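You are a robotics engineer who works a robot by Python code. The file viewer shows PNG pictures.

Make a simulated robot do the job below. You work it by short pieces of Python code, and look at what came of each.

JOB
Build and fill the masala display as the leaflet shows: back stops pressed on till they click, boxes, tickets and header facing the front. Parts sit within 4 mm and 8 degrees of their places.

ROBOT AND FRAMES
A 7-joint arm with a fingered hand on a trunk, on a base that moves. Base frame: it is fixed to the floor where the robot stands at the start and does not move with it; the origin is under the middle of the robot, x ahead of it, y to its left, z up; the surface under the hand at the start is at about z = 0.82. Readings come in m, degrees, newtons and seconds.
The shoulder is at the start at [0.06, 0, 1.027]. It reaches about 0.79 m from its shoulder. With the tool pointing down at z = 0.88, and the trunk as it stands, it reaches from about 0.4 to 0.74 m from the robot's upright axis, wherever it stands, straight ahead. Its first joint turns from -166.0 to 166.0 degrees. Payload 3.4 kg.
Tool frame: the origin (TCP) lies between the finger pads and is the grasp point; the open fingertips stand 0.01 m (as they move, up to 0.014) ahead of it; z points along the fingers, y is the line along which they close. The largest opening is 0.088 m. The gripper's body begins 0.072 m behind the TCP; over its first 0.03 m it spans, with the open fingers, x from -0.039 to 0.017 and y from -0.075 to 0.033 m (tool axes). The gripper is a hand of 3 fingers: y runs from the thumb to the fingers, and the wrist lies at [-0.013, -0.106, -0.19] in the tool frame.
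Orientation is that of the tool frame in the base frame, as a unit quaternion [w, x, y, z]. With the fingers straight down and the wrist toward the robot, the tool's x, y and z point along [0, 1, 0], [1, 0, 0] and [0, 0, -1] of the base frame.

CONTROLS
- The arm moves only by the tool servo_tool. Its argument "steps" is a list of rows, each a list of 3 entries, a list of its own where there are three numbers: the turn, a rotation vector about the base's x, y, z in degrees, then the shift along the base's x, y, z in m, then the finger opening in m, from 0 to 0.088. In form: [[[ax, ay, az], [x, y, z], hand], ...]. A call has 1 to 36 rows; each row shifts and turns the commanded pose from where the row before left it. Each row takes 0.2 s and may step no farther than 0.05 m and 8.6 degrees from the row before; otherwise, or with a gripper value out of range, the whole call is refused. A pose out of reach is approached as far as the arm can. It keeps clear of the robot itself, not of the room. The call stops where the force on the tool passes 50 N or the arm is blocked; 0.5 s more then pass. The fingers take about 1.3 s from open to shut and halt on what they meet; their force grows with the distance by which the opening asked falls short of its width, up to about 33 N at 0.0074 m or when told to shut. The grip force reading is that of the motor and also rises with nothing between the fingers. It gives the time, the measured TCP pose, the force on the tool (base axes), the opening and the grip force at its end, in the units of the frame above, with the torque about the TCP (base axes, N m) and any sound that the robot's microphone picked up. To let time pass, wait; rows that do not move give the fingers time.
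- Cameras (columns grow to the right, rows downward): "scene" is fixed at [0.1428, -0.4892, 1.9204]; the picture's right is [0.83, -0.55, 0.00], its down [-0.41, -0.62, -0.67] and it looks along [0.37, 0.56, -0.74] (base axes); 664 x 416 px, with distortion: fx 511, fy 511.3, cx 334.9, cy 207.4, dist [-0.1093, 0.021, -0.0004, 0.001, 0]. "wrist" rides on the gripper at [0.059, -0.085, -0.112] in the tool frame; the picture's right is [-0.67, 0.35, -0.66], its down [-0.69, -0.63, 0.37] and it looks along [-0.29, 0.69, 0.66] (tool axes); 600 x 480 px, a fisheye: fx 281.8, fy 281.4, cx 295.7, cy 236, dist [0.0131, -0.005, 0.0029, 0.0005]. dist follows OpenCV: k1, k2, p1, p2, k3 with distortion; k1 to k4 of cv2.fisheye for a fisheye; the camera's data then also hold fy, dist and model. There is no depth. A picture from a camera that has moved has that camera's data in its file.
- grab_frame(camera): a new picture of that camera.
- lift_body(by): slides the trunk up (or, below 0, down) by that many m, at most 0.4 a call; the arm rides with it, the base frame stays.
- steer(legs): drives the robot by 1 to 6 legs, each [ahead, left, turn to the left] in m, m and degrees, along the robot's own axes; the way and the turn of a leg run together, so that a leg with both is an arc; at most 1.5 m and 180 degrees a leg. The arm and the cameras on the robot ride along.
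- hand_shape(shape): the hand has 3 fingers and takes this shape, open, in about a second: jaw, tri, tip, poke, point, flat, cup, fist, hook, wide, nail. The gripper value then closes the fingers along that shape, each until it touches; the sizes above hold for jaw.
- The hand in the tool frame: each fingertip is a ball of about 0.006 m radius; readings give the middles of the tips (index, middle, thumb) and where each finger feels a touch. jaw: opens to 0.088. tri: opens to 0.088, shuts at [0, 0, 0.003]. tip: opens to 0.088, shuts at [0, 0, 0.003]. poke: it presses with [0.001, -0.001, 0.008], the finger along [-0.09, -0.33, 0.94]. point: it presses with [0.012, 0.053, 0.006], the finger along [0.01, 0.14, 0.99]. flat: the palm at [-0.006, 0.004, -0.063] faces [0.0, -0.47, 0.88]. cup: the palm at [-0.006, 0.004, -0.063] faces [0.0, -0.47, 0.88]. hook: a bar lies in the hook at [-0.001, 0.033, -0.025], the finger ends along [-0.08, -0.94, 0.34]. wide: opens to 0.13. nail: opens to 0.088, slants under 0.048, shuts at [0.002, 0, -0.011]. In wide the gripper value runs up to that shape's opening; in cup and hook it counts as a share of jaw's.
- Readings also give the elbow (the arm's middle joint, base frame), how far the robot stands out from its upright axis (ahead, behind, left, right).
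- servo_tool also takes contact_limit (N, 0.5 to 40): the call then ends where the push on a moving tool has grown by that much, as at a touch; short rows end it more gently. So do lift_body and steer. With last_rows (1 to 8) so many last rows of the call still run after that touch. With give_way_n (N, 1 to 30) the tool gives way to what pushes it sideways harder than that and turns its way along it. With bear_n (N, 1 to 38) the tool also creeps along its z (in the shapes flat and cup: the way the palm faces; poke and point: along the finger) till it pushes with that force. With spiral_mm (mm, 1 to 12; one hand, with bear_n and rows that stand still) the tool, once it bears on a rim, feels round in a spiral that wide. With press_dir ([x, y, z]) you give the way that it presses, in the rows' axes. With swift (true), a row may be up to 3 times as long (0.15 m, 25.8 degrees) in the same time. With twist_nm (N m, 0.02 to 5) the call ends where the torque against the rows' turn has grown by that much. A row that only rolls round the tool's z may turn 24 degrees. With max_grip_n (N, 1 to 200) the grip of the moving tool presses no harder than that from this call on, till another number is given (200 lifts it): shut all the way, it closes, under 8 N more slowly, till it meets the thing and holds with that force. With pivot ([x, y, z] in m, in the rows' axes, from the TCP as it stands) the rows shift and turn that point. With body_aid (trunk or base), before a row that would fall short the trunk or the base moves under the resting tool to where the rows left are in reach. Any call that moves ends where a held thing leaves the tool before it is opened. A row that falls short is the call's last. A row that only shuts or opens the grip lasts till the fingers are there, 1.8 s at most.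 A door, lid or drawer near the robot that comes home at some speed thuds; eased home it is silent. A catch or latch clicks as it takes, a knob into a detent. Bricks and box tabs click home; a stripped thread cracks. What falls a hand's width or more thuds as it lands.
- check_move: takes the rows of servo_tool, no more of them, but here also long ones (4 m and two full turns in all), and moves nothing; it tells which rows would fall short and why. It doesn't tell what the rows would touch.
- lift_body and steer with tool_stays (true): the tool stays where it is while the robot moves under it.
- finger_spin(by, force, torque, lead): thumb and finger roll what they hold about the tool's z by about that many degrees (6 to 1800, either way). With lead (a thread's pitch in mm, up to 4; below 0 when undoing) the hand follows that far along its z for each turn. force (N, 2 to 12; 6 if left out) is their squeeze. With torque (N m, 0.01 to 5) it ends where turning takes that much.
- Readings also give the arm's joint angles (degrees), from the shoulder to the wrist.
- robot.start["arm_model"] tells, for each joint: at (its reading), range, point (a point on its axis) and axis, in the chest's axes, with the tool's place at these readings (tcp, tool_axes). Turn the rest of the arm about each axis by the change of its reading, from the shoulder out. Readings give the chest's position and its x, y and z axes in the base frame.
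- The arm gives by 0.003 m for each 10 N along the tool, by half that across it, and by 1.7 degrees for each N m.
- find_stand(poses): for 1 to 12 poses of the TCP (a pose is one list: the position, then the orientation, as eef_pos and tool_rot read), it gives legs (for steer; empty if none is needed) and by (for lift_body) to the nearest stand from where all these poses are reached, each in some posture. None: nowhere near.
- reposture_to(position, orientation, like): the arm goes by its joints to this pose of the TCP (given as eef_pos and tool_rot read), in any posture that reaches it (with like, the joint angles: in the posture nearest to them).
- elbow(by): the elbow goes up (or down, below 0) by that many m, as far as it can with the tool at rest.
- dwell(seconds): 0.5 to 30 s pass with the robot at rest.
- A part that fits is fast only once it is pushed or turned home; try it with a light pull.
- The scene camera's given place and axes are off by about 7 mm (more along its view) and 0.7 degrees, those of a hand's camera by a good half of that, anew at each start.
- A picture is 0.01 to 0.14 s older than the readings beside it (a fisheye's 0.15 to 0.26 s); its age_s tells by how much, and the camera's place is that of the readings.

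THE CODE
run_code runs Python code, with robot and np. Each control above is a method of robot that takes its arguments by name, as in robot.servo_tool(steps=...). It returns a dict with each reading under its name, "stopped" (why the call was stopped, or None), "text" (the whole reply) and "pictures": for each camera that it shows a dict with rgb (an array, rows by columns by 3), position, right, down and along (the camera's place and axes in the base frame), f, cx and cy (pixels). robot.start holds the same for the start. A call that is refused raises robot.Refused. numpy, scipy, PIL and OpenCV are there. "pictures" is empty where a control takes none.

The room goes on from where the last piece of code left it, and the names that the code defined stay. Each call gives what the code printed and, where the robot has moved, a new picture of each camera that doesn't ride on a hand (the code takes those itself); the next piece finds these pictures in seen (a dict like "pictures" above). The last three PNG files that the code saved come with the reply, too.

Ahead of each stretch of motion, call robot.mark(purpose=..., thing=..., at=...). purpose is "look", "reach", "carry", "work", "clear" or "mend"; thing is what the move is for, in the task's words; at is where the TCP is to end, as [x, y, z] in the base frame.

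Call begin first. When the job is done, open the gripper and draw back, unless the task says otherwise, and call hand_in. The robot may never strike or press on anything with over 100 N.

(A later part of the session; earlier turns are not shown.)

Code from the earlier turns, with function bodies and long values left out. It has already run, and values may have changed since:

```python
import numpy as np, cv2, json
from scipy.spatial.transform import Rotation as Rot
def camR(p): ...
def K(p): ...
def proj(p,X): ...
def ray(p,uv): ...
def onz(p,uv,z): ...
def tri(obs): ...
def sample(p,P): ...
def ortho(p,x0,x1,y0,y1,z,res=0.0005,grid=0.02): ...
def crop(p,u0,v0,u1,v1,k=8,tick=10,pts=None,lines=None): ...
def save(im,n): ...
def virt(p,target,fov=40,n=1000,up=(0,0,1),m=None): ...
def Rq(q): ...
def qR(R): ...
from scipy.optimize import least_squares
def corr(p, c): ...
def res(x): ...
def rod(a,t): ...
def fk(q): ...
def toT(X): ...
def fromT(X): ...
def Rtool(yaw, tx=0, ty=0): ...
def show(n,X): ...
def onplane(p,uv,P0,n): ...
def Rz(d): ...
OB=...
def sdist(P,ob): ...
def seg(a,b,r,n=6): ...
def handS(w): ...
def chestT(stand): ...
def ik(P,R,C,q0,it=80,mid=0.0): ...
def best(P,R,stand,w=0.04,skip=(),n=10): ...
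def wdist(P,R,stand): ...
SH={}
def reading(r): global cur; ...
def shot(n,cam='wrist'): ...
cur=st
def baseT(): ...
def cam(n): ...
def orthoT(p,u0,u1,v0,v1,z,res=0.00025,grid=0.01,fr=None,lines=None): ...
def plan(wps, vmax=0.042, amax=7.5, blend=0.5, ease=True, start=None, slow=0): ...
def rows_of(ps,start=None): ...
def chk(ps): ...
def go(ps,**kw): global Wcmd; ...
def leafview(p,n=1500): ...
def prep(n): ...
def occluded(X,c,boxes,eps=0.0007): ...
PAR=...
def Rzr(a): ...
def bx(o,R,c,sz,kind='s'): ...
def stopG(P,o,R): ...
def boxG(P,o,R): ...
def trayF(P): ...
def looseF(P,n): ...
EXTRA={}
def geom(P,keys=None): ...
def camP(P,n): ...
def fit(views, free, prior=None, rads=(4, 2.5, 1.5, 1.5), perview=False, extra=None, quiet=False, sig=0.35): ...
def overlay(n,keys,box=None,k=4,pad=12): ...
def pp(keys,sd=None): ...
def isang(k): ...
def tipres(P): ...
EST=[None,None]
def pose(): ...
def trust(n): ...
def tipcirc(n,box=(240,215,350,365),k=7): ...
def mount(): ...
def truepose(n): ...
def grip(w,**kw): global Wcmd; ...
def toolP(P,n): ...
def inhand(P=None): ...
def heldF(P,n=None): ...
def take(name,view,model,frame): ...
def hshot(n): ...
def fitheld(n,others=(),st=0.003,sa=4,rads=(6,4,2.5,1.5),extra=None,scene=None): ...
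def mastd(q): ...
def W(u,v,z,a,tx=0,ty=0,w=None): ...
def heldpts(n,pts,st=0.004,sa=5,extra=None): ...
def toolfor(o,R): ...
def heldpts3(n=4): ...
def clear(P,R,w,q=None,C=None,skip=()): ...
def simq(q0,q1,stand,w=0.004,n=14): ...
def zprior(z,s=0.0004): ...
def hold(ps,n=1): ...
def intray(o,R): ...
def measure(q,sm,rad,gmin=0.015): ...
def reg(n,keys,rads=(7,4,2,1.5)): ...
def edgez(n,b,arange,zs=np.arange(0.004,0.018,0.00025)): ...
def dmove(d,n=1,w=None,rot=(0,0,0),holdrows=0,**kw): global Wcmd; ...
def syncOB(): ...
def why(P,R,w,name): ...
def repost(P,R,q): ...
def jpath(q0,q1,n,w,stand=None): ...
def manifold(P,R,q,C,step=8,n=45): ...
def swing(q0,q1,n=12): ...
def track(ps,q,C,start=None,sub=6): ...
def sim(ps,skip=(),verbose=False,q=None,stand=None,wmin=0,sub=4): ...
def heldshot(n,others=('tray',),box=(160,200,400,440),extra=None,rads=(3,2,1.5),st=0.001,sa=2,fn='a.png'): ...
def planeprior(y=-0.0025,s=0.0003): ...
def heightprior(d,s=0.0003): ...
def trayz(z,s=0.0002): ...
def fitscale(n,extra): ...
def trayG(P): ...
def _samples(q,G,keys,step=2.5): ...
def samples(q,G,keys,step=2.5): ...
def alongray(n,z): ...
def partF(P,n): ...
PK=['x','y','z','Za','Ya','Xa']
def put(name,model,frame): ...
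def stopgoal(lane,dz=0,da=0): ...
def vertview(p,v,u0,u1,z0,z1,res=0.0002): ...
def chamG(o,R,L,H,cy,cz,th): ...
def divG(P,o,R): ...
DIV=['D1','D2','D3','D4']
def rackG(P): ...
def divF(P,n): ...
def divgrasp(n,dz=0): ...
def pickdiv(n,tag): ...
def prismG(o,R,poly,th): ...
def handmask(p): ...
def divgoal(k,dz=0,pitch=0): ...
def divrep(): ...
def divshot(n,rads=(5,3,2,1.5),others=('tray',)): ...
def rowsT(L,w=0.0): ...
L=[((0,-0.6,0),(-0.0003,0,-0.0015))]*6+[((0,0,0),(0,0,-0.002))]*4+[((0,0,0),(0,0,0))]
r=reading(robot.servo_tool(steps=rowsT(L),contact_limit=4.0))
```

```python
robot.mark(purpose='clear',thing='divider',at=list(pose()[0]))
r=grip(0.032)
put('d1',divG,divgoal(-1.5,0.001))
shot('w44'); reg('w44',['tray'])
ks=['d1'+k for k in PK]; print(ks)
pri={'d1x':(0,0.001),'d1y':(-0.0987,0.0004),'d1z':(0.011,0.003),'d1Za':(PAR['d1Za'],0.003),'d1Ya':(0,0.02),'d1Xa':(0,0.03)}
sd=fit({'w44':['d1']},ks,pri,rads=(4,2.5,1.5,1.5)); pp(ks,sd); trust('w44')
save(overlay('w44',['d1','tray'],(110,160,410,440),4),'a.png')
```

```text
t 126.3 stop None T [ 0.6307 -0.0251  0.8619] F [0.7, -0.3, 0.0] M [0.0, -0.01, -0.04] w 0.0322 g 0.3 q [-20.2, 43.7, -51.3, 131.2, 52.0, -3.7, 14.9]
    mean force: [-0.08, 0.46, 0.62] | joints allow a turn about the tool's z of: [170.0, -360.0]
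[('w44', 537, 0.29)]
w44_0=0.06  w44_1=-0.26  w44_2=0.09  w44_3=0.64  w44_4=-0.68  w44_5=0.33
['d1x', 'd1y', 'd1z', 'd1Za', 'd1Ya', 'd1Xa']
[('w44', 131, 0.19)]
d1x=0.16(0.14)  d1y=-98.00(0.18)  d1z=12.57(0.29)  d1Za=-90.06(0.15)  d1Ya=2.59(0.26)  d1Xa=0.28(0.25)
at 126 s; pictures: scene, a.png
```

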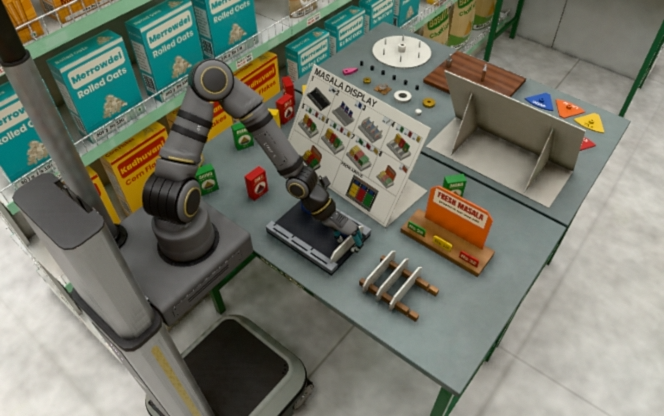

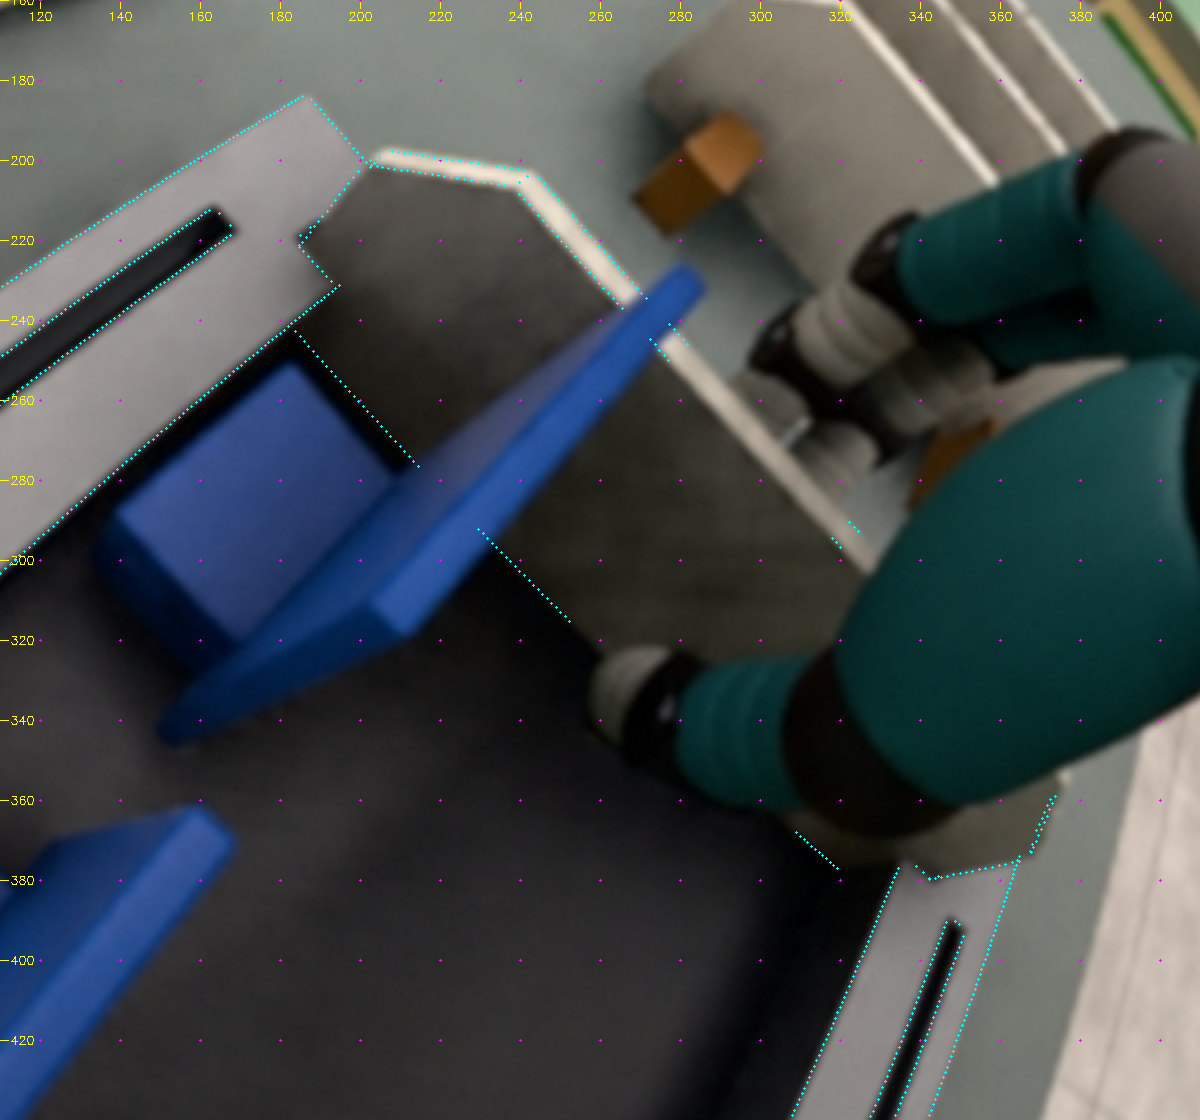

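```python
def toolang(R):
    f=lambda x:Rot.from_matrix(Rtool(*x).T@R).as_rotvec()
    y=toT(R[:,1]); return least_squares(f,[np.degrees(np.arctan2(y[1],y[0])),0,0]).x
print(toolang(pose()[1]), np.degrees(PAR['D3a']))
for n in ('w38','w39','w40','w41'): print(n,np.round(toolang(truepose(n)[1]),1))
PAR['Tfl']=0.0114
def divgoal(k,dz=0,pitch=0):
    o,R=trayF(PAR); return o+R@np.array([0,k*PAR['pitch'],PAR['Tfl']+dz]),R@Rzr(-np.pi/2)@Rot.from_euler('x',pitch,degrees=True).as_matrix()
def divgrasp(n,dz=0):
    o,R=divF(PAR,n); Rg=Rtool(np.degrees(PAR[n+'a'])+4,5); return o+[0,0,0.032+dz]+R[:,0]*0.003,Rg
OB['d1']=divG(PAR,*partF(PAR,'d1'))[0][:3]
P0,R0=pose(); Pg,Rg=divgrasp('D3',0.045)
print(toT(Pg))
ps=plan([(P0+[0,0,0.045],R0,0.032),(Pg+fromT([0,0.04,0.012]),Rg,0.032),(Pg,Rg,0.032)],vmax=0.03,amax=6,blend=0.5)
q=sim(ps,verbose=True)
sim(plan([(divgrasp('D3')[0],Rg,0.032)],start=(Pg,Rg),vmax=0.01),q=q)
```

```text
[-82.5721   3.2703   2.5334] -90.60868797060593
w38 [-91.2   8.1  -1.8]
w39 [-84.    2.5  -1.2]
w40 [-85.7   3.2  -1.3]
w41 [-82.5   2.8  -1.1]
[ 0.6196 -0.2159  0.9015]
[ 0.63  -0.025  0.878] [-25.  42. -57. 133.  52.  -1.  14.] 0.0001 [(0.012, 'd1'), (0.028, 'p1')]
[ 0.63  -0.03   0.901] [-31.  42. -65. 133.  51.   4.  14.] 0.0001 [(0.025, 'd1'), (0.029, 'p1')]
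[ 0.628 -0.051  0.908] [-27.  42. -65. 130.  50.   5.  12.] 0.0001 [(0.031, 'd1'), (0.034, 'p1')]
[ 0.626 -0.079  0.91 ] [-20.  43. -63. 127.  49.   6.  10.] 0.0002 [(0.038, 'D1'), (0.043, 'd1')]
[ 0.624 -0.107  0.911] [-13.  44. -60. 122.  48.   6.   8.] 0.0002 [(0.028, 'D1'), (0.047, 'D2')]
[ 0.622 -0.134  0.912] [ -7.  45. -58. 118.  48.   7.   7.] 0.0002 [(0.031, 'D1'), (0.032, 'D2')]
[ 0.621 -0.162  0.912] [ -1.  47. -57. 113.  48.   9.   6.] 0.0002 [(0.027, 'D1'), (0.031, 'D2')]
[ 0.62  -0.189  0.909] [  5.  50. -54. 107.  48.  10.   5.] 0.0002 [(0.023, 'D2'), (0.026, 'D3')]
[ 0.62  -0.208  0.904] [ 10.  52. -52. 103.  48.  11.   4.] 0.0001 [(0.02, 'D2'), (0.025, 'D3')]
[ 0.62  -0.216  0.901] [ 12.  53. -51. 101.  48.  11.   4.] 0.0 [(0.021, 'D3'), (0.022, 'D2')]
sim rows 10 err 0.0002 q [ 12.  53. -51. 101.  48.  11.   4.] mast 0.114 lim j4 14 dq 8 min|q6| 0 min|q2| 42 clear [(0.012, 'd1'), (0.02, 'D2'), (0.021, 'D3'), (0.027, 'D1')]
sim rows 6 err 0.0001 q [ 17.  57. -44.  99.  50.   5.   2.] mast 0.114 lim j4 46 dq 2 min|q6| 5 min|q2| 53 clear [(0.009, 'D2'), (0.009, 'D3'), (0.025, 'table'), (0.052, 'D1')]
at 126 s; pictures: none, as the robot has not moved
```

```python
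robot.mark(purpose='reach',thing='divider',at=list(divgrasp('D3')[0]))
go(hold(ps))
shot('w45'); reg('w45',DIV,rads=(6,4,2,1.5)); trust('w45')
P,_=truepose('w45'); o,R=divF(PAR,'D3'); print('TCP in divider frame',(P-o)@R*1000)
save(overlay('w45',DIV,(60,120,460,480),3),'a.png')
save(SH['w45']['rgb'],'b.png')
```

```text
t 128.8 stop None T [ 0.6187 -0.2173  0.9002] F [-1.3, 0.4, 0.2] M [-0.01, -0.01, 0.04] w 0.0322 g 0.0 q [12.9, 52.6, -50.1, 100.1, 46.2, 10.6, 4.9]
    joints allow a turn about the tool's z of: [90.0, -140.0]
   off aim mm [-0.9 -1.3 -1.3] deg [-0.04 -0.22  0.09]
[('w45', 666, 0.25)]
w45_0=0.01  w45_1=-0.21  w45_2=-0.18  w45_3=-0.66  w45_4=2.52  w45_5=-1.44
TCP in divider frame [ 2.4186 -1.3501 75.6816]
at 129 s; pictures: scene, a.png, b.png
```

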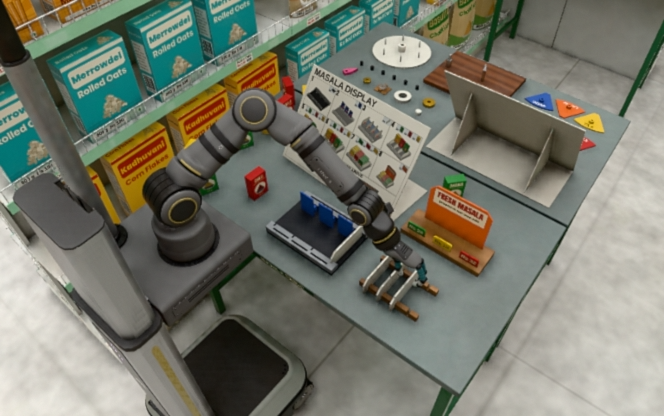

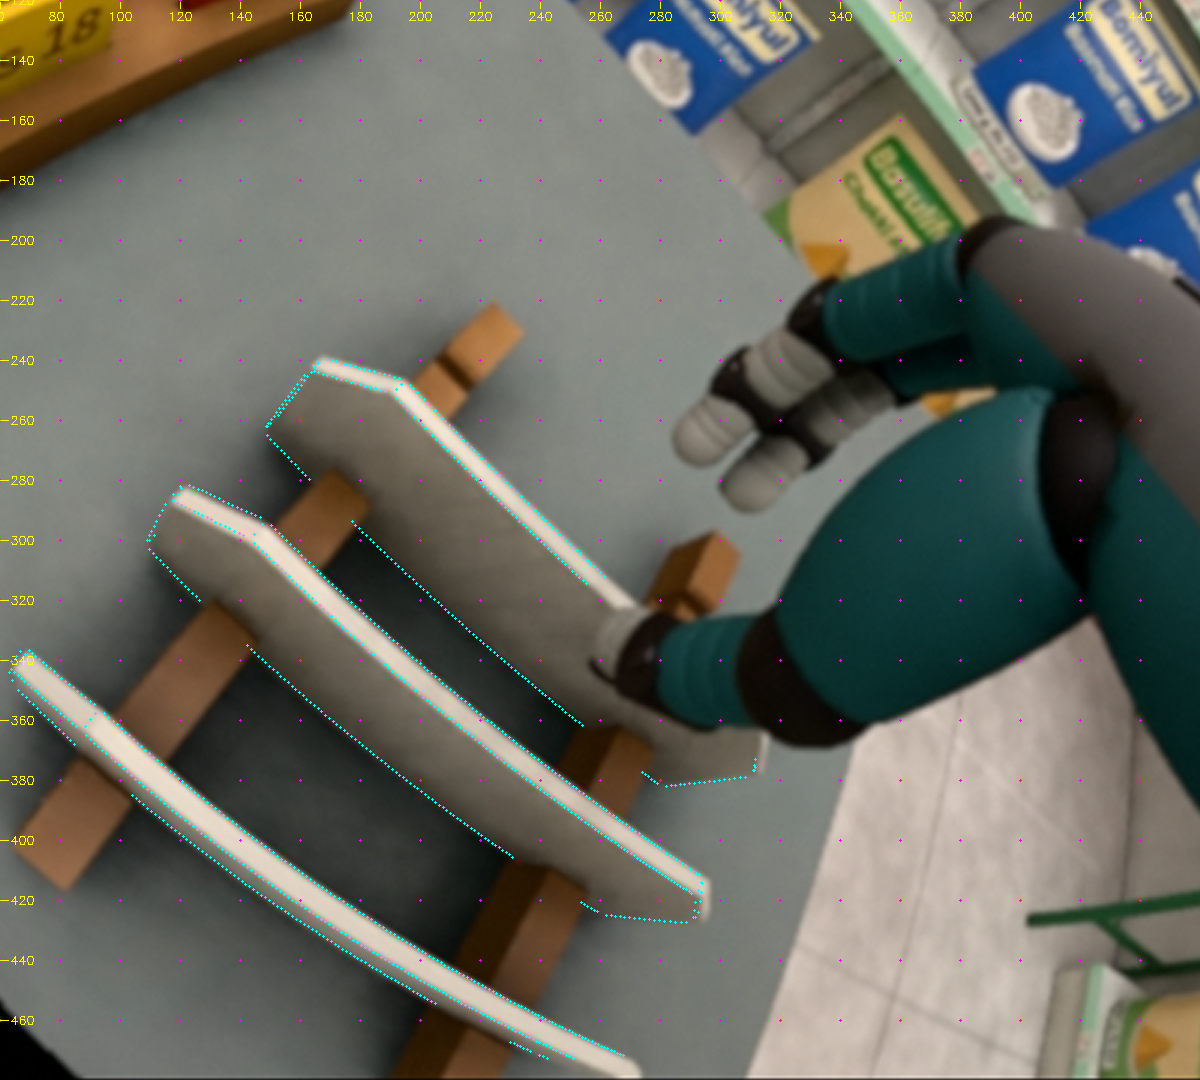

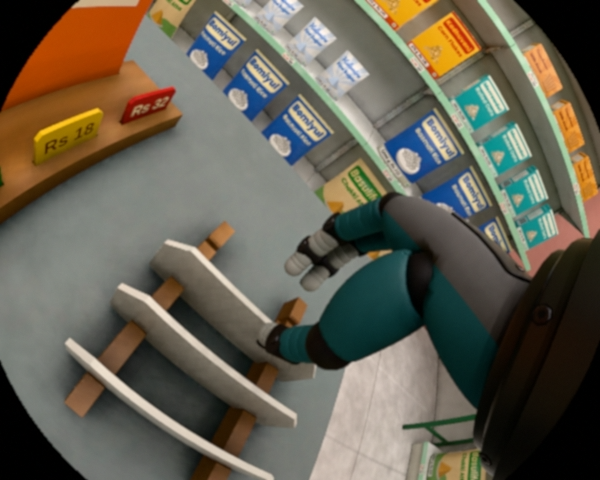

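```python
ok=pickdiv('D3','w46'); print(ok, cur['grasp_force'], cur['width'])
```

```text
t 131.1 stop None T [ 0.6207 -0.2187  0.8557] F [0.4, 0.1, 0.6] M [0.0, 0.0, 0.01] w 0.0322 g 0.2 q [17.0, 57.6, -44.0, 97.8, 47.6, 5.3, 5.1]
    joints allow a turn about the tool's z of: [90.0, -130.0]
   off aim mm [ 1.1 -2.8 -0.8] deg [-0.33  0.28  0.18]
[('w46a', 685, 0.35)]
w46a_0=-0.12  w46a_1=-0.30  w46a_2=-0.15  w46a_3=-0.27  w46a_4=0.55  w46a_5=-0.37
TCP in divider frame [ 4.2976  0.4676 32.4297]
t 133.1 stop None T [ 0.6205 -0.2182  0.8553] F [-1.1, 1.1, 0.7] M [0.01, 0.06, -0.01] w 0.0016 g 11.6 q [17.0, 57.6, -43.9, 97.9, 47.6, 5.3, 5.1]
    mean force: [-0.17, 0.16, 0.12] | touch: [[0.0052, 0.0007, 0.0018], [-0.0091, 0.0, 0.0019], [-0.0003, -0.0038, 0.003]] | joints allow a turn about the tool's z of: [90.0, -130.0]
[[0.0042, 0.004, 0.0036], [-0.0094, 0.0042, 0.0031], [0.0001, -0.0076, 0.0016]]
[('w46b', 560, 0.27)]
w46b_0=-0.26  w46b_1=-0.58  w46b_2=-0.20  w46b_3=0.69  w46b_4=-0.18  w46b_5=0.37
Hx=-0.81  Hy=-7.81  Hz=32.24  Hxa=0.00  Hya=0.00  Hza=0.00
[('w46b', 238, 0.14)]
Hx=0.13(0.16)  Hy=-8.23(0.17)  Hz=30.80(0.33)  Hxa=0.28(0.24)  Hya=3.39(0.22)  Hza=0.33(0.21)
held origin T [ 0.6205 -0.2123  0.8259] rot(T) [-90.27   3.2    0.29]
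TCP in held frame [ 3.4205  0.2717 31.6922]
True 11.6 0.0016
at 133 s; pictures: scene, b.png, a.png
```

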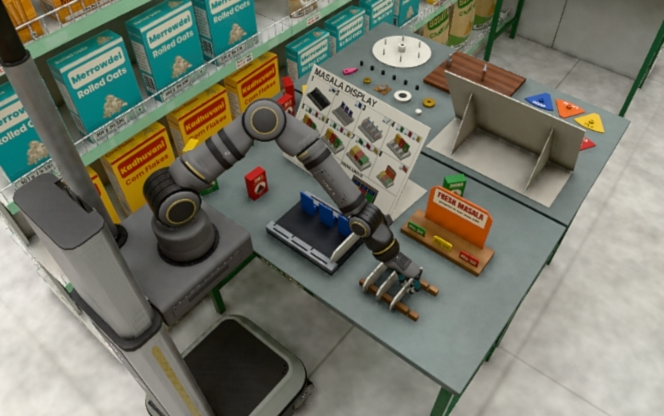

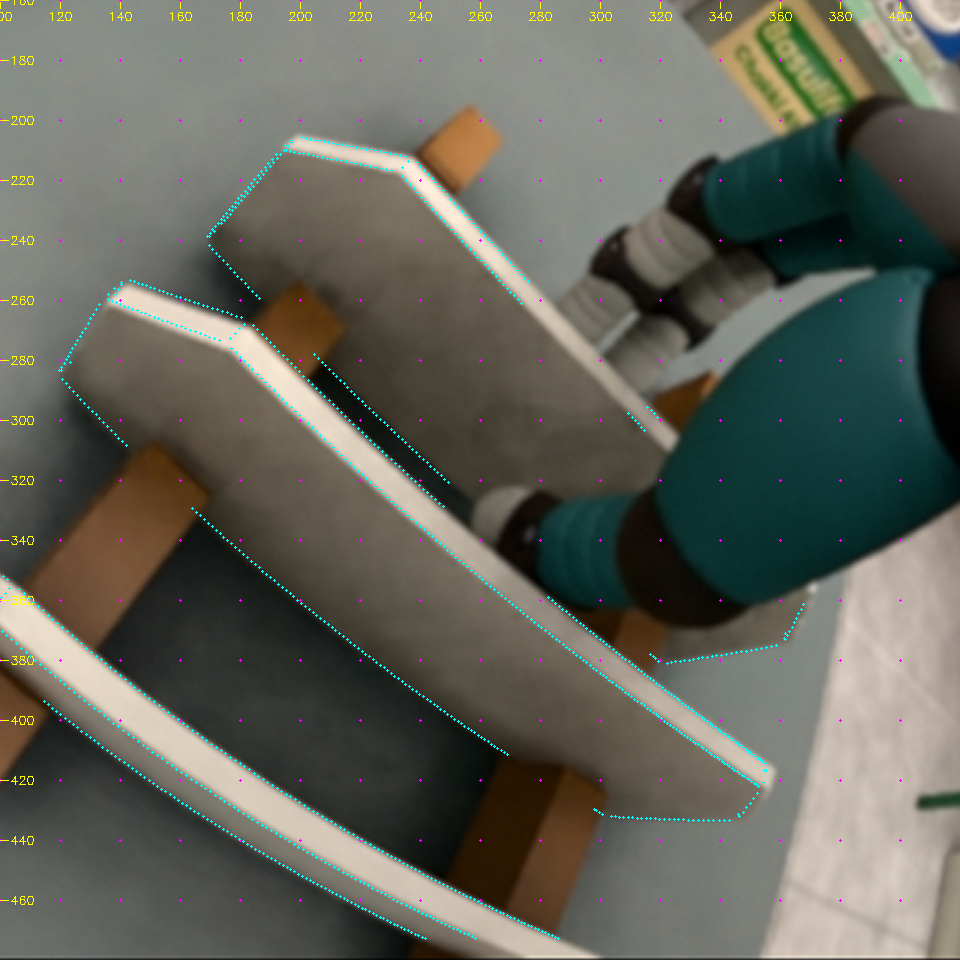

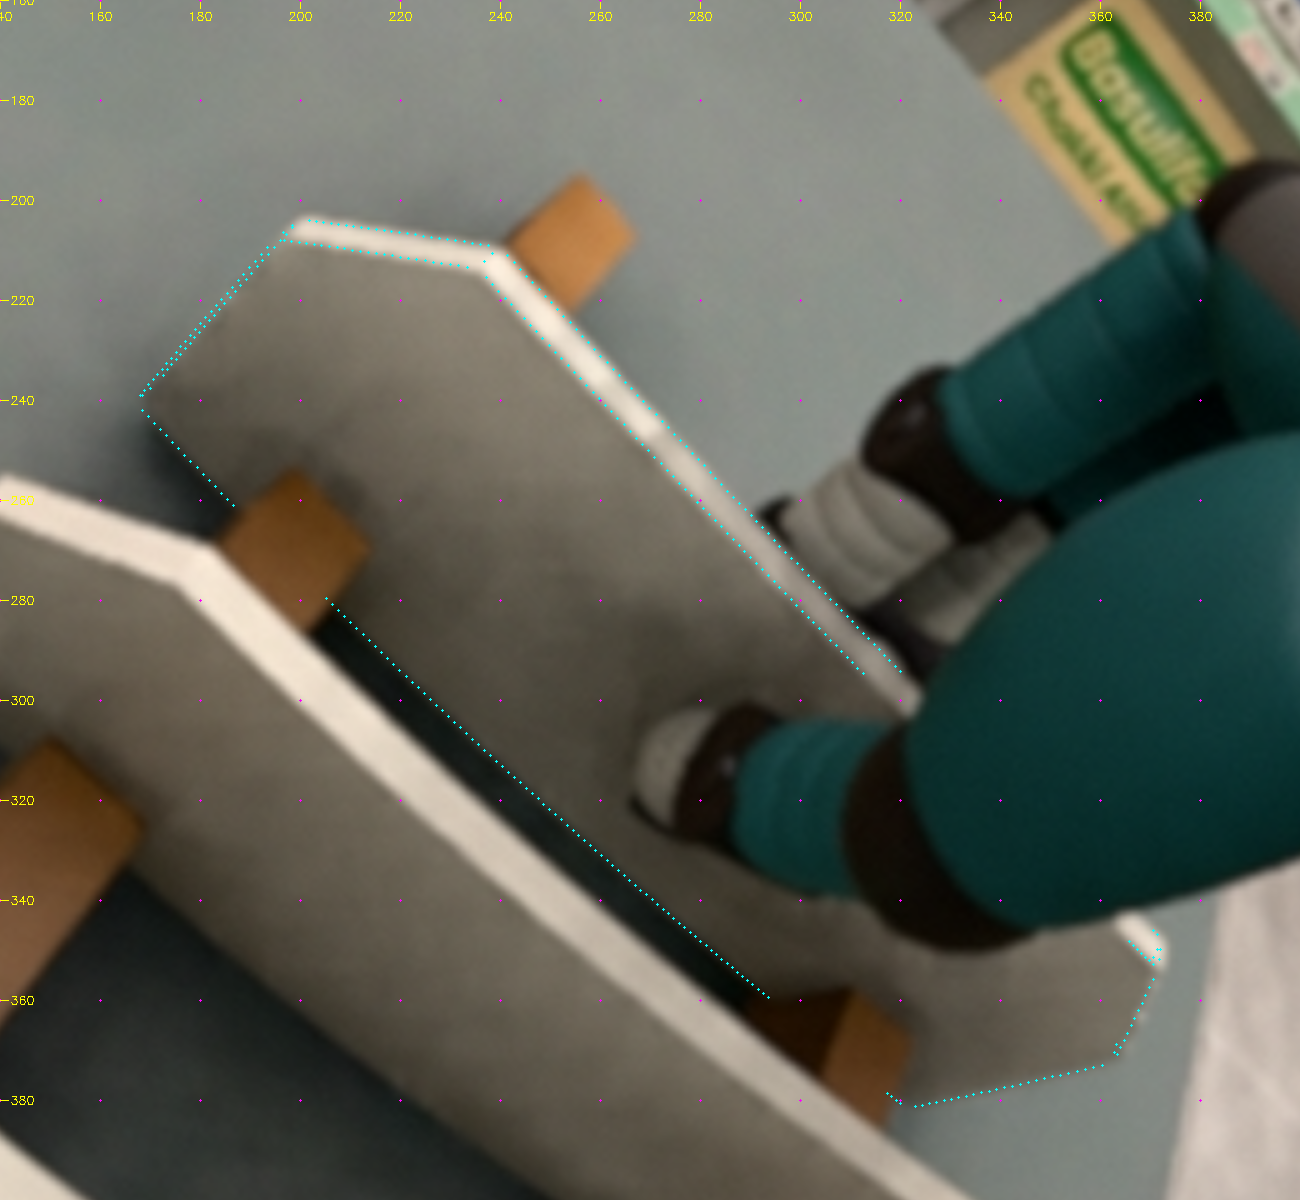

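```python
def carrydiv(k,tag,run=True,hover=0.026):
    P0,R0=pose(); P1=P0+[0,0,0.024]
    Ph,Rh=toolfor(*divgoal(k,hover)); zt=PAR['tz']+0.092+0.032
    A=np.r_[P0[:2]+fromT([0,0.01,0])[:2],PAR['tz']+0.10]; B=np.r_[Ph[:2]+fromT([0,-0.10,0])[:2],zt+0.004]; Cc=np.r_[Ph[:2],zt+0.004]
    p1=plan([(P1,R0,0.)],vmax=0.006,blend=0,ease=False)
    p2=plan([(A,R0,0.),(B,Rh,0.),(Cc,Rh,0.)],vmax=0.032,amax=6,blend=0.4,start=(P1,R0))
    p3=plan([(Ph,Rh,0.)],vmax=0.016,blend=0,start=(Cc,Rh))
    q=sim(p1); q=sim(p2,q=q); q=sim(p3,q=q)
    if not run: return
    robot.mark(purpose='carry',thing='divider',at=list(toolfor(*divgoal(k))[0]))
    go(p1,contact_limit=4)
    if cur['stopped']: return
    go(hold(p2+p3,2))
    return divshot(tag,rads=(8,5,3,2,1.5))
trust('w46b')
carrydiv(-0.5,'w47',run=False)
```

```text
sim rows 5 err 0.0001 q [ 15.  54. -47. 100.  47.   7.   5.] mast 0.114 lim j4 47 dq 2 min|q6| 4 min|q2| 54 clear [(0.01, 'H-table'), (0.021, 'D2'), (0.032, 'table'), (0.034, 'H-D2')]
sim rows 11 err 0.0002 q [-65.  64. -87. 138.  46.  27.  38.] mast 0.106 lim j4 9 dq 10 min|q6| 7 min|q2| 48 clear [(0.02, 'H-p2'), (0.021, 'H-p1'), (0.022, 'H-D2'), (0.027, 'H-D1')]
sim rows 6 err 0.0001 q [-59.  66. -73. 137.  53.  19.  40.] mast 0.107 lim j4 9 dq 3 min|q6| 19 min|q2| 64 clear [(0.01, 'H-p1'), (0.01, 'H-railB'), (0.01, 'H-railF'), (0.011, 'H-p2')]
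at 133 s; pictures: none, as the robot has not moved
```

```python
e=carrydiv(-0.5,'w47'); print(np.round(toolang(pose()[1]),1))
```

```text
sim rows 5 err 0.0001 q [ 15.  54. -47. 100.  47.   7.   5.] mast 0.114 lim j4 47 dq 2 min|q6| 4 min|q2| 54 clear [(0.01, 'H-table'), (0.021, 'D2'), (0.032, 'table'), (0.034, 'H-D2')]
sim rows 11 err 0.0002 q [-65.  64. -87. 138.  46.  27.  38.] mast 0.106 lim j4 9 dq 10 min|q6| 7 min|q2| 48 clear [(0.02, 'H-p2'), (0.021, 'H-p1'), (0.022, 'H-D2'), (0.027, 'H-D1')]
sim rows 6 err 0.0001 q [-59.  66. -73. 137.  53.  19.  40.] mast 0.107 lim j4 9 dq 3 min|q6| 19 min|q2| 64 clear [(0.01, 'H-p1'), (0.01, 'H-railB'), (0.01, 'H-railF'), (0.011, 'H-p2')]
t 134.5 stop None T [ 0.6209 -0.2182  0.8798] F [-0.9, 0.0, -0.1] M [0.0, 0.0, -0.04] w 0.002 g 12.6 q [14.6, 55.1, -47.6, 98.9, 46.5, 8.3, 5.6]
    touch: [[0.0051, 0.0014, 0.002], [-0.0086, 0.001, 0.0029], [0.0001, -0.0029, 0.0027]] | joints allow a turn about the tool's z of: [90.0, -130.0]
   off aim mm [ 0.3 -0.7 -1.5] deg [0.28 0.48 0.18]
t 138.4 stop None T [0.6304 0.0425 0.8911] F [-1.1, -0.4, 0.2] M [-0.03, 0.0, -0.02] w 0.001 g 12.2 q [-58.6, 65.7, -73.2, 136.2, 51.8, 19.5, 40.0]
    mean force: [0.1, 0.11, -0.25] | touch: [[0.0049, 0.0002, 0.0023], [-0.0097, 0.0008, 0.0023], [-0.0001, -0.0029, 0.0034]] | joints allow a turn about the tool's z of: [170.0, -40.0]
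   off aim mm [0.  2.7 1.1] deg [ 0.21  0.01 -0.08]
[('w47', 581, 0.26)]
w47_0=0.11  w47_1=-0.12  w47_2=0.08  w47_3=1.25  w47_4=0.29  w47_5=0.11
[('w47', 230, 0.18)]
Hx=0.52(0.23)  Hy=-3.98(0.22)  Hz=30.29(0.38)  Hxa=1.70(0.28)  Hya=-2.93(0.20)  Hza=4.63(0.20)
held origin T [0.6307 0.0415 0.8613] rot(T) [-85.85  -6.11   1.1 ]
back end [ 67.6 -29.7  41.7] front end [-66.3 -39.7  39.2] lean 6.01
[-86.5   8.5  -0.3]
at 138 s; pictures: scene, a.png
```

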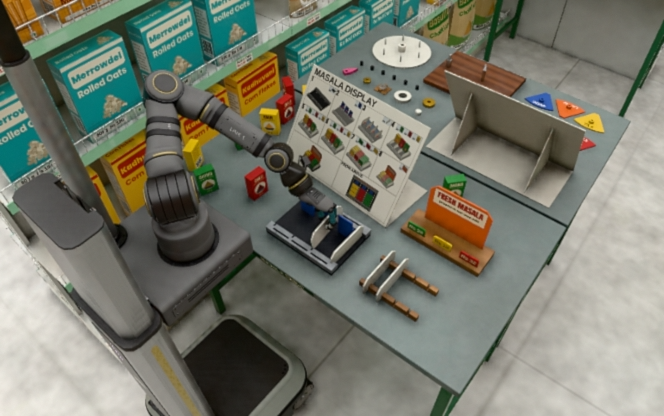

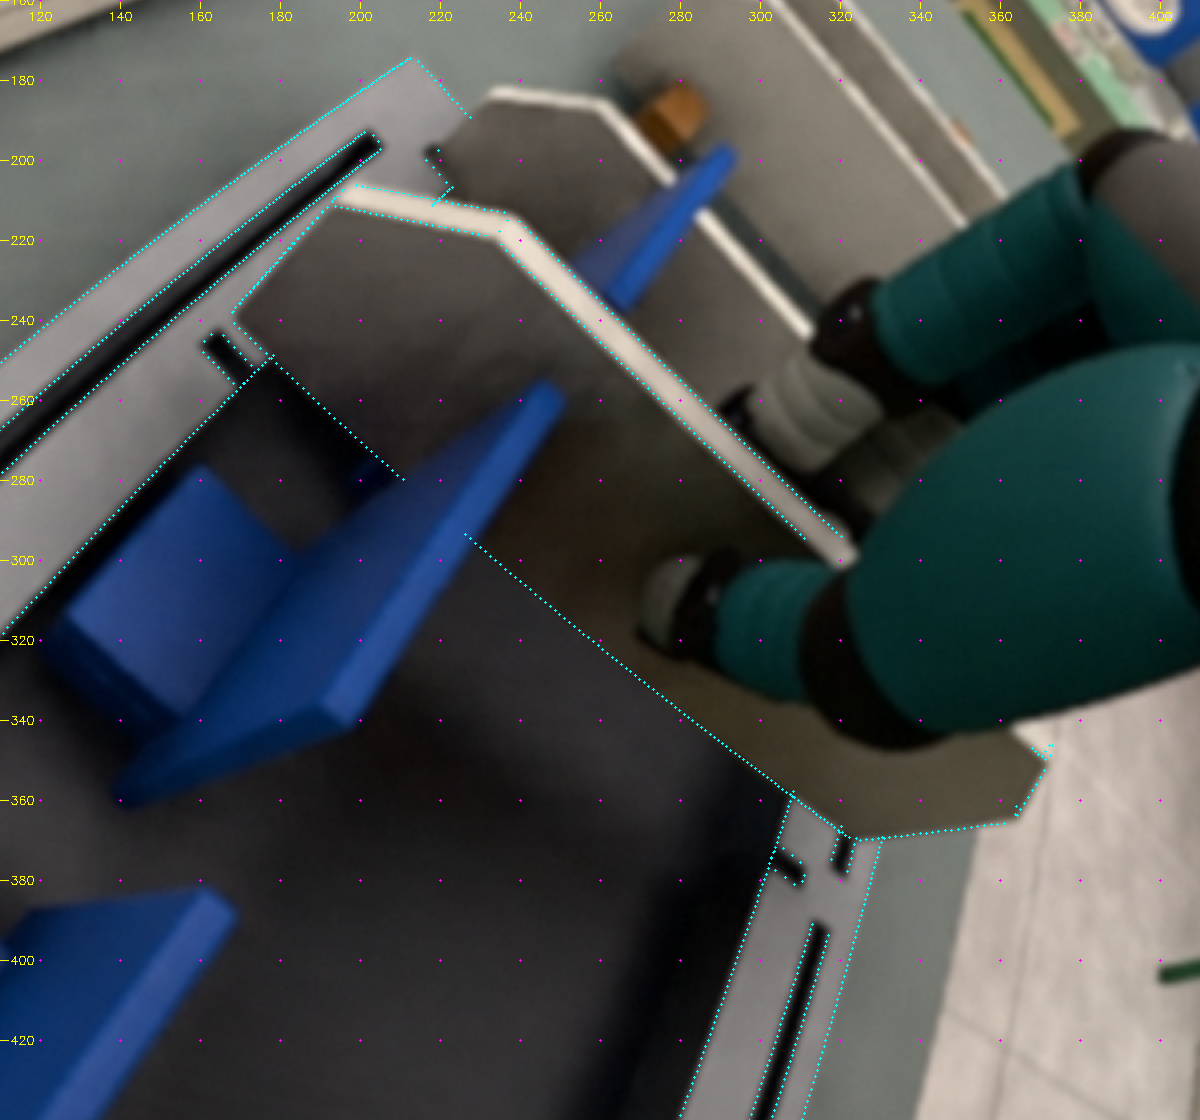

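```python
def touchdiv(k,tag,lean=0.0,run=True):
    P1,R1=toolfor(*divgoal(k,0.0205)); P2,R2=toolfor(*divgoal(k,0.0145))
    p1=plan([(P1,R1,0.)],vmax=0.004,amax=2.5,blend=0); p2=plan([(P2,R2,0.)],vmax=0.0016,blend=0,ease=False,start=(P1,R1))
    q=sim(p1+p2)
    if not run: return
    robot.mark(purpose='carry',thing='divider',at=list(toolfor(*divgoal(k))[0]))
    go(hold(p1+p2),contact_limit=2.5)
    return divshot(tag)
touchdiv(-0.5,'w48',run=False)
e=touchdiv(-0.5,'w48')
```

```text
sim rows 9 err 0.0 q [-53.  64. -72. 133.  52.  25.  40.] mast 0.111 lim j4 11 dq 2 min|q6| 20 min|q2| 64 clear [(-0.001, 'H-railB'), (-0.001, 'H-railF'), (0.008, 'H-p2'), (0.01, 'H-p1')]
sim rows 9 err 0.0 q [-53.  64. -72. 133.  52.  25.  40.] mast 0.111 lim j4 11 dq 2 min|q6| 20 min|q2| 64 clear [(-0.001, 'H-railB'), (-0.001, 'H-railF'), (0.008, 'H-p2'), (0.01, 'H-p1')]
t 140.8 stop stopped in row 10: the force on the tool changed by as much as was asked; the commanded pose now lies on the row's line, as far along as the tool got T [0.6303 0.0378 0.8798] F [0.3, 0.1, 1.1] M [0.04, -0.01, 0.03] w 0.001 g 11.8 q [-51.9, 64.1, -72.0, 131.8, 51.2, 25.1, 39.5]
    touch: [[0.0056, -0.0005, 0.003], [-0.009, 0.0009, 0.0022], [-0.0001, -0.0038, 0.0035]] | joints allow a turn about the tool's z of: [160.0, -360.0] | stopped in row 10: the force on the tool changed by as much as was asked; the commanded pose now lies on the row's line, as far along as the tool got
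   off aim mm [ 0.  -2.8  2.6] deg [-0.08  0.22  0.05]
[('w48', 631, 0.26)]
w48_0=0.10  w48_1=-0.10  w48_2=-0.00  w48_3=-0.09  w48_4=-0.13  w48_5=-0.29
[('w48', 229, 0.16)]
Hx=0.57(0.22)  Hy=-3.98(0.23)  Hz=30.06(0.39)  Hxa=1.86(0.28)  Hya=-3.03(0.21)  Hza=4.63(0.20)
held origin T [0.6308 0.042  0.8499] rot(T) [-89.97  -0.07   0.15]
back end [ 67.9 -34.2  29.2] front end [-66.4 -34.2  28.9] lean 0.07
at 141 s; pictures: scene, a.png
```

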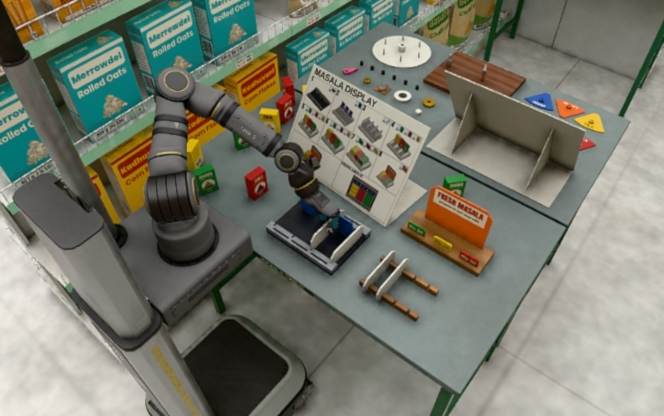

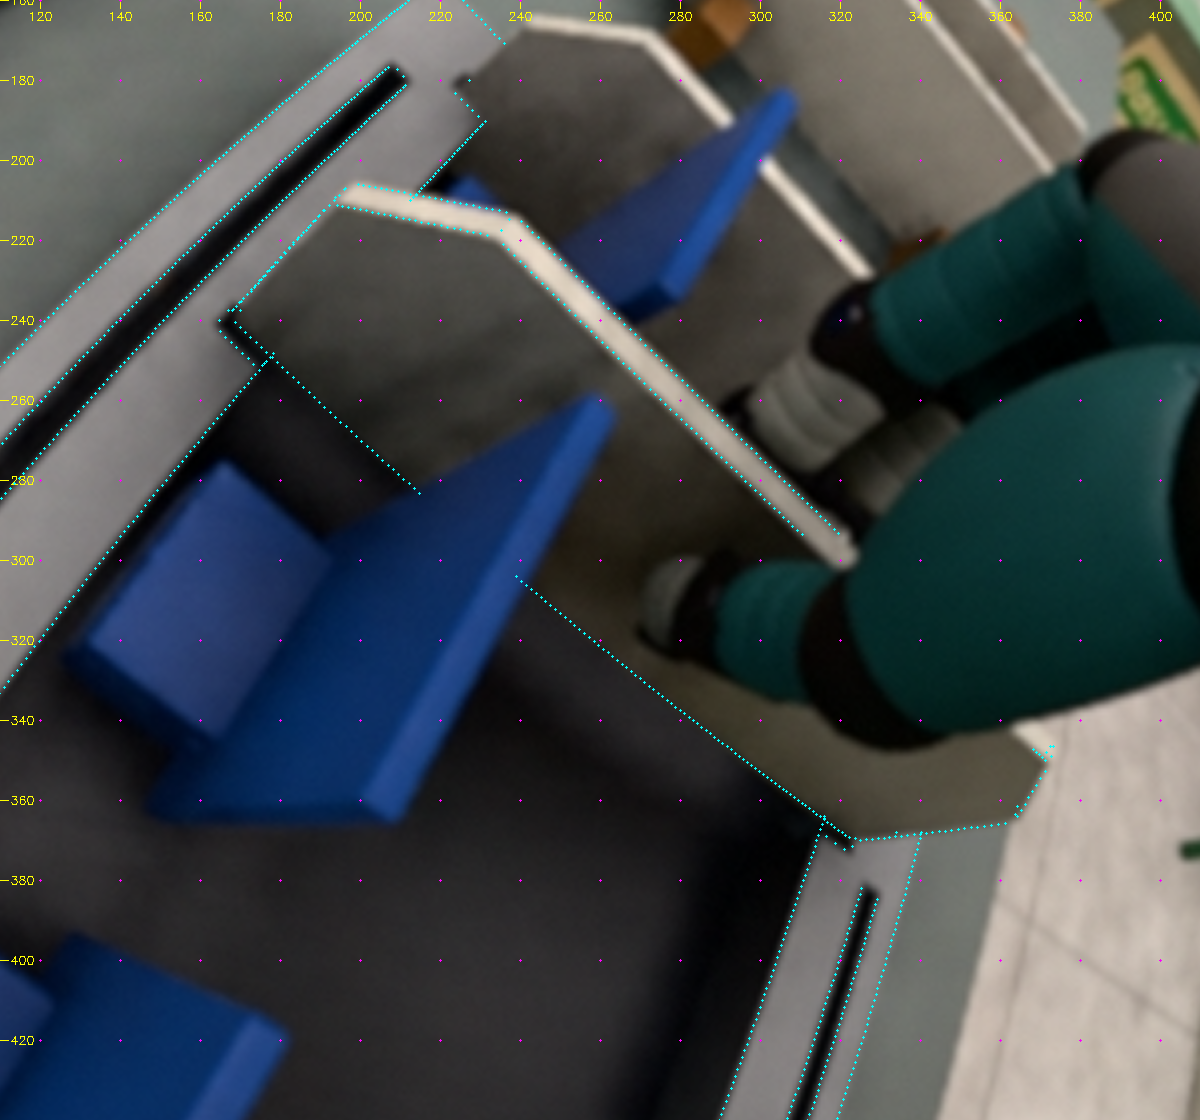

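```python
robot.mark(purpose='work',thing='divider',at=list(toolfor(*divgoal(-0.5))[0]))
L=[((0,0,0),(-0.0009,0.001,0))]+[((0,0,0),(0,0.0005,-0.0003))]*3+[((0,0,0),(0,0,-0.001))]*3+[((0,0,0),(0,0,-0.003))]*6+[((0,0,0),(0,0,0))]
r=reading(robot.servo_tool(steps=rowsT(L),contact_limit=3.5))
e=divshot('w49')
```

```text
t 144.0 stop stopped in row 13: the force on the tool changed by as much as was asked; the commanded pose now lies on the row's line, as far along as the tool got T [0.6306 0.0414 0.8626] F [0.3, -0.4, 2.1] M [-0.02, 0.0, 0.03] w 0.001 g 12.1 q [-50.5, 64.9, -68.6, 131.4, 52.8, 23.0, 40.2]
    touch: [[0.0052, 0.0008, 0.0032], [-0.0075, 0.0016, 0.0022], [-0.0007, -0.0036, 0.0023]] | joints allow a turn about the tool's z of: [160.0, -360.0] | stopped in row 13: the force on the tool changed by as much as was asked; the commanded pose now lies on the row's line, as far along as the tool got
[('w49', 674, 0.3)]
w49_0=0.16  w49_1=-0.15  w49_2=0.02  w49_3=0.63  w49_4=-0.23  w49_5=-0.27
[('w49', 188, 0.18)]
Hx=1.66(0.30)  Hy=-4.31(0.33)  Hz=29.21(0.50)  Hxa=2.45(0.34)  Hya=-3.31(0.23)  Hza=4.78(0.29)
held origin T [0.6312 0.0445 0.8347] rot(T) [-89.83  -0.36   0.72]
back end [ 68.3 -31.5  14.6] front end [-66.  -31.9  12.9] lean 0.35
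at 144 s; pictures: scene, a.png
```

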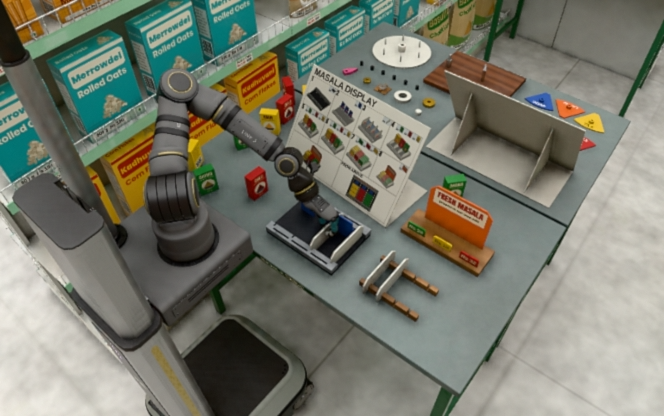

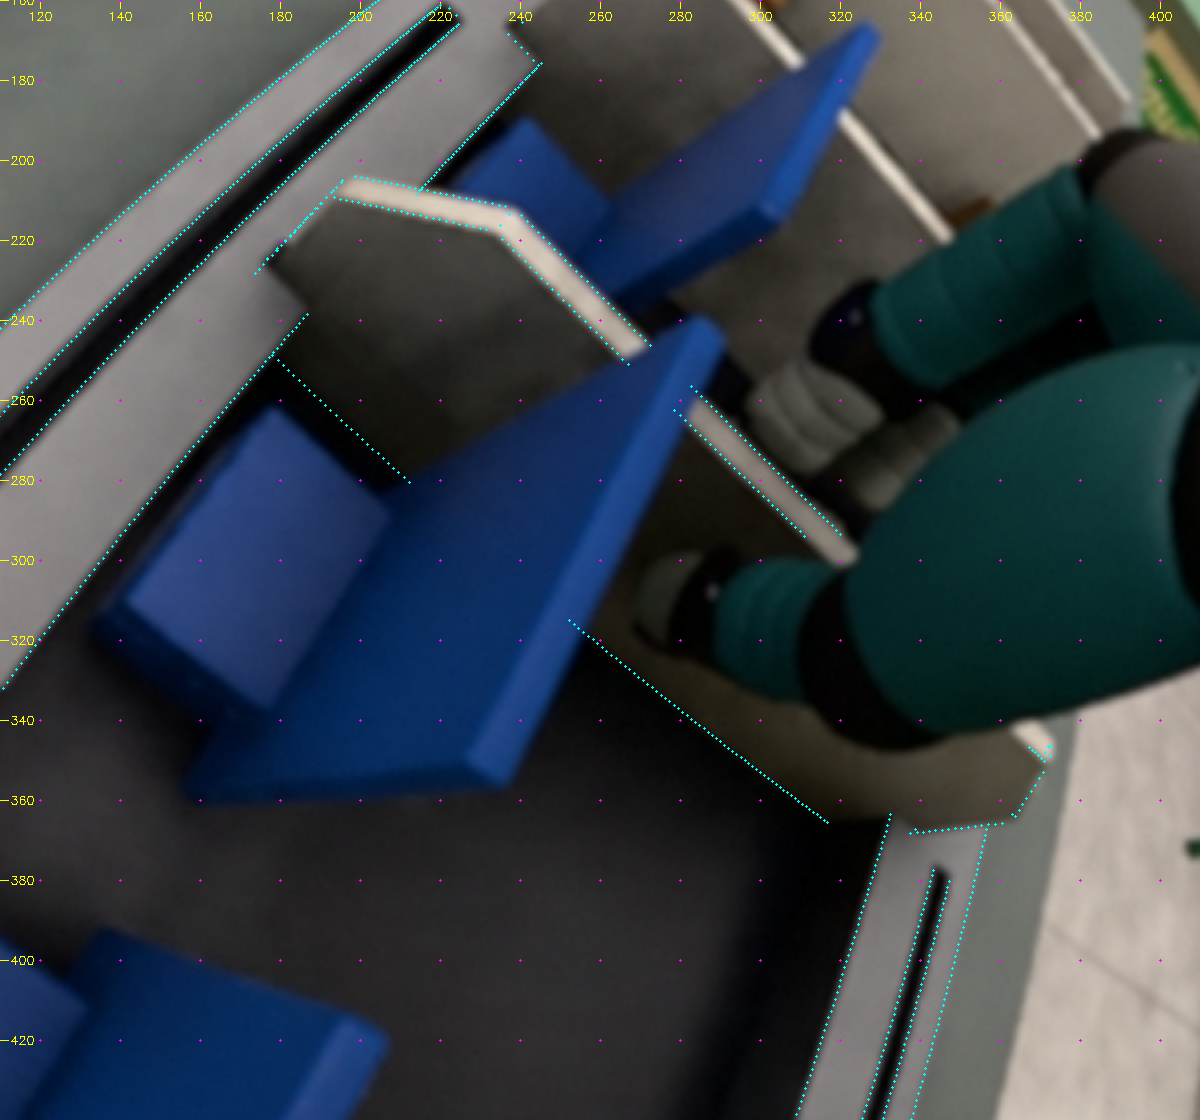

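```python
def nextdiv(done,k,n,tag,run=True):
    P0,R0=pose(); Pg,Rg=divgrasp(n,0.045)
    sav=EXTRA.get('H'); put(done,divG,divgoal(k))
    up=np.r_[P0[:2],0.918]; mid=np.r_[(Pg+fromT([0,0.05,0]))[:2],0.92]
    ps=plan([(up,R0,0.032),(mid,Rg,0.032),(Pg,Rg,0.032)],vmax=0.032,amax=6,blend=0.45); ps=[(a,b,0.032) for a,b,c in ps]
    q=sim(ps); sim(plan([(divgrasp(n)[0],Rg,0.032)],start=(Pg,Rg),vmax=0.01),q=q,wmin=0.032)
    if not run: return
    robot.mark(purpose='clear',thing='divider',at=list(up))
    est=(EST[0] is cur) and EST[1]
    grip(0.032)
    if est: EST[0]=cur
    robot.mark(purpose='reach',thing='divider',at=list(divgrasp(n)[0]))
    go(hold(ps))
    shot(tag); reg(tag,DIV,rads=(6,4,2,1.5)); trust(tag)
    P,_=truepose(tag); o,R=divF(PAR,n); print('TCP in divider frame',(P-o)@R*1000)
    save(overlay(tag,DIV,(60,120,460,480),3),'a.png')
def divgrasp(n,dz=0):
    o,R=divF(PAR,n); Rg=Rtool(np.degrees(PAR[n+'a'])+2,3); return o+[0,0,0.032+dz]+R[:,0]*0.0025,Rg
nextdiv('d2',-0.5,'D2','w50',run=False)
```

```text
sim rows 11 err 0.0002 q [  2.  52. -57. 108.  49.  13.   8.] mast 0.114 lim j4 13 dq 8 min|q6| 13 min|q2| 49 clear [(0.013, 'd2'), (0.021, 'D1'), (0.021, 'p1'), (0.021, 'p2')]
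sim rows 6 err 0.0001 q [  8.  56. -48. 106.  52.   7.   7.] mast 0.114 lim j4 40 dq 2 min|q6| 7 min|q2| 53 clear [(0.01, 'D1'), (0.01, 'D2'), (0.026, 'table')]
at 144 s; pictures: none, as the robot has not moved
```

```python
nextdiv('d2',-0.5,'D2','w50')
P,_=truepose('w50'); o,R=divF(PAR,'D2'); d=(P-o)@R*1000
if abs(d[0]-2.5)<4 and abs(d[1])<5:
    ok=pickdiv('D2','w51'); print(ok, cur['grasp_force'], cur['width'])
```

```text
sim rows 11 err 0.0002 q [  2.  52. -57. 108.  49.  13.   8.] mast 0.114 lim j4 13 dq 8 min|q6| 13 min|q2| 49 clear [(0.013, 'd2'), (0.021, 'D1'), (0.021, 'p1'), (0.021, 'p2')]
sim rows 6 err 0.0001 q [  8.  56. -48. 106.  52.   7.   7.] mast 0.114 lim j4 40 dq 2 min|q6| 7 min|q2| 53 clear [(0.01, 'D1'), (0.01, 'D2'), (0.026, 'table')]
t 145.5 stop None T [0.6307 0.0414 0.8622] F [0.0, -0.4, 0.3] M [0.01, 0.04, 0.03] w 0.031 g 0.2 q [-50.5, 65.0, -68.5, 131.4, 52.8, 23.0, 40.2]
    mean force: [0.03, 0.13, 0.51] | joints allow a turn about the tool's z of: [160.0, -360.0]
t 148.2 stop None T [ 0.6195 -0.1775  0.9006] F [0.3, 0.9, -0.3] M [0.02, 0.01, -0.01] w 0.031 g 0.1 q [2.4, 53.0, -56.7, 106.3, 46.5, 14.0, 10.9]
    joints allow a turn about the tool's z of: [110.0, -160.0]
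   off aim mm [-0.8 -1.3 -0.9] deg [-0.06  0.51 -0.25]
[('w50', 425, 0.18)]
w50_0=-0.12  w50_1=-0.19  w50_2=-0.01  w50_3=-0.12  w50_4=1.59  w50_5=1.22
TCP in divider frame [ 2.466  -1.2901 77.4659]
t 150.5 stop None T [ 0.6207 -0.1769  0.855 ] F [0.6, -0.2, 0.0] M [0.01, 0.02, 0.02] w 0.031 g 0.2 q [8.9, 55.8, -47.6, 104.9, 48.7, 7.2, 9.1]
    joints allow a turn about the tool's z of: [110.0, -160.0]
   off aim mm [ 0.5 -0.7 -1.5] deg [0.23 0.14 0.45]
[('w51a', 436, 0.21)]
w51a_0=-0.31  w51a_1=-0.11  w51a_2=0.00  w51a_3=-0.27  w51a_4=0.15  w51a_5=0.01
TCP in divider frame [ 2.82   -0.0327 32.2173]
t 152.3 stop None T [ 0.6209 -0.1765  0.8548] F [0.0, 0.7, 0.0] M [-0.02, 0.01, 0.01] w 0.0013 g 12.4 q [8.9, 55.8, -47.6, 104.9, 48.7, 7.2, 9.1]
    mean force: [-0.02, -0.18, 0.19] | touch: [[0.0063, 0.0009, 0.0033], [-0.0095, 0.0002, 0.0024], [0.001, -0.0032, 0.0021]] | joints allow a turn about the tool's z of: [110.0, -160.0]
[[0.0057, 0.0033, 0.0024], [-0.0089, 0.0051, 0.0037], [-0.0002, -0.0071, 0.002]]
[('w51b', 309, 0.19)]
w51b_0=-0.28  w51b_1=-0.13  w51b_2=0.07  w51b_3=-0.24  w51b_4=-0.14  w51b_5=-0.96
Hx=0.05  Hy=-4.10  Hz=30.93  Hxa=0.00  Hya=0.00  Hza=0.00
[('w51b', 229, 0.16)]
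Hx=0.26(0.18)  Hy=-4.95(0.19)  Hz=29.31(0.36)  Hxa=-0.45(0.26)  Hya=1.45(0.20)  Hza=0.93(0.20)
held origin T [ 0.6205 -0.1727  0.826 ] rot(T) [-89.7    0.9   -0.44]
TCP in held frame [ 2.9152 -0.3998 29.5754]
True 12.4 0.0013
at 152 s; pictures: scene, b.png, a.png
```

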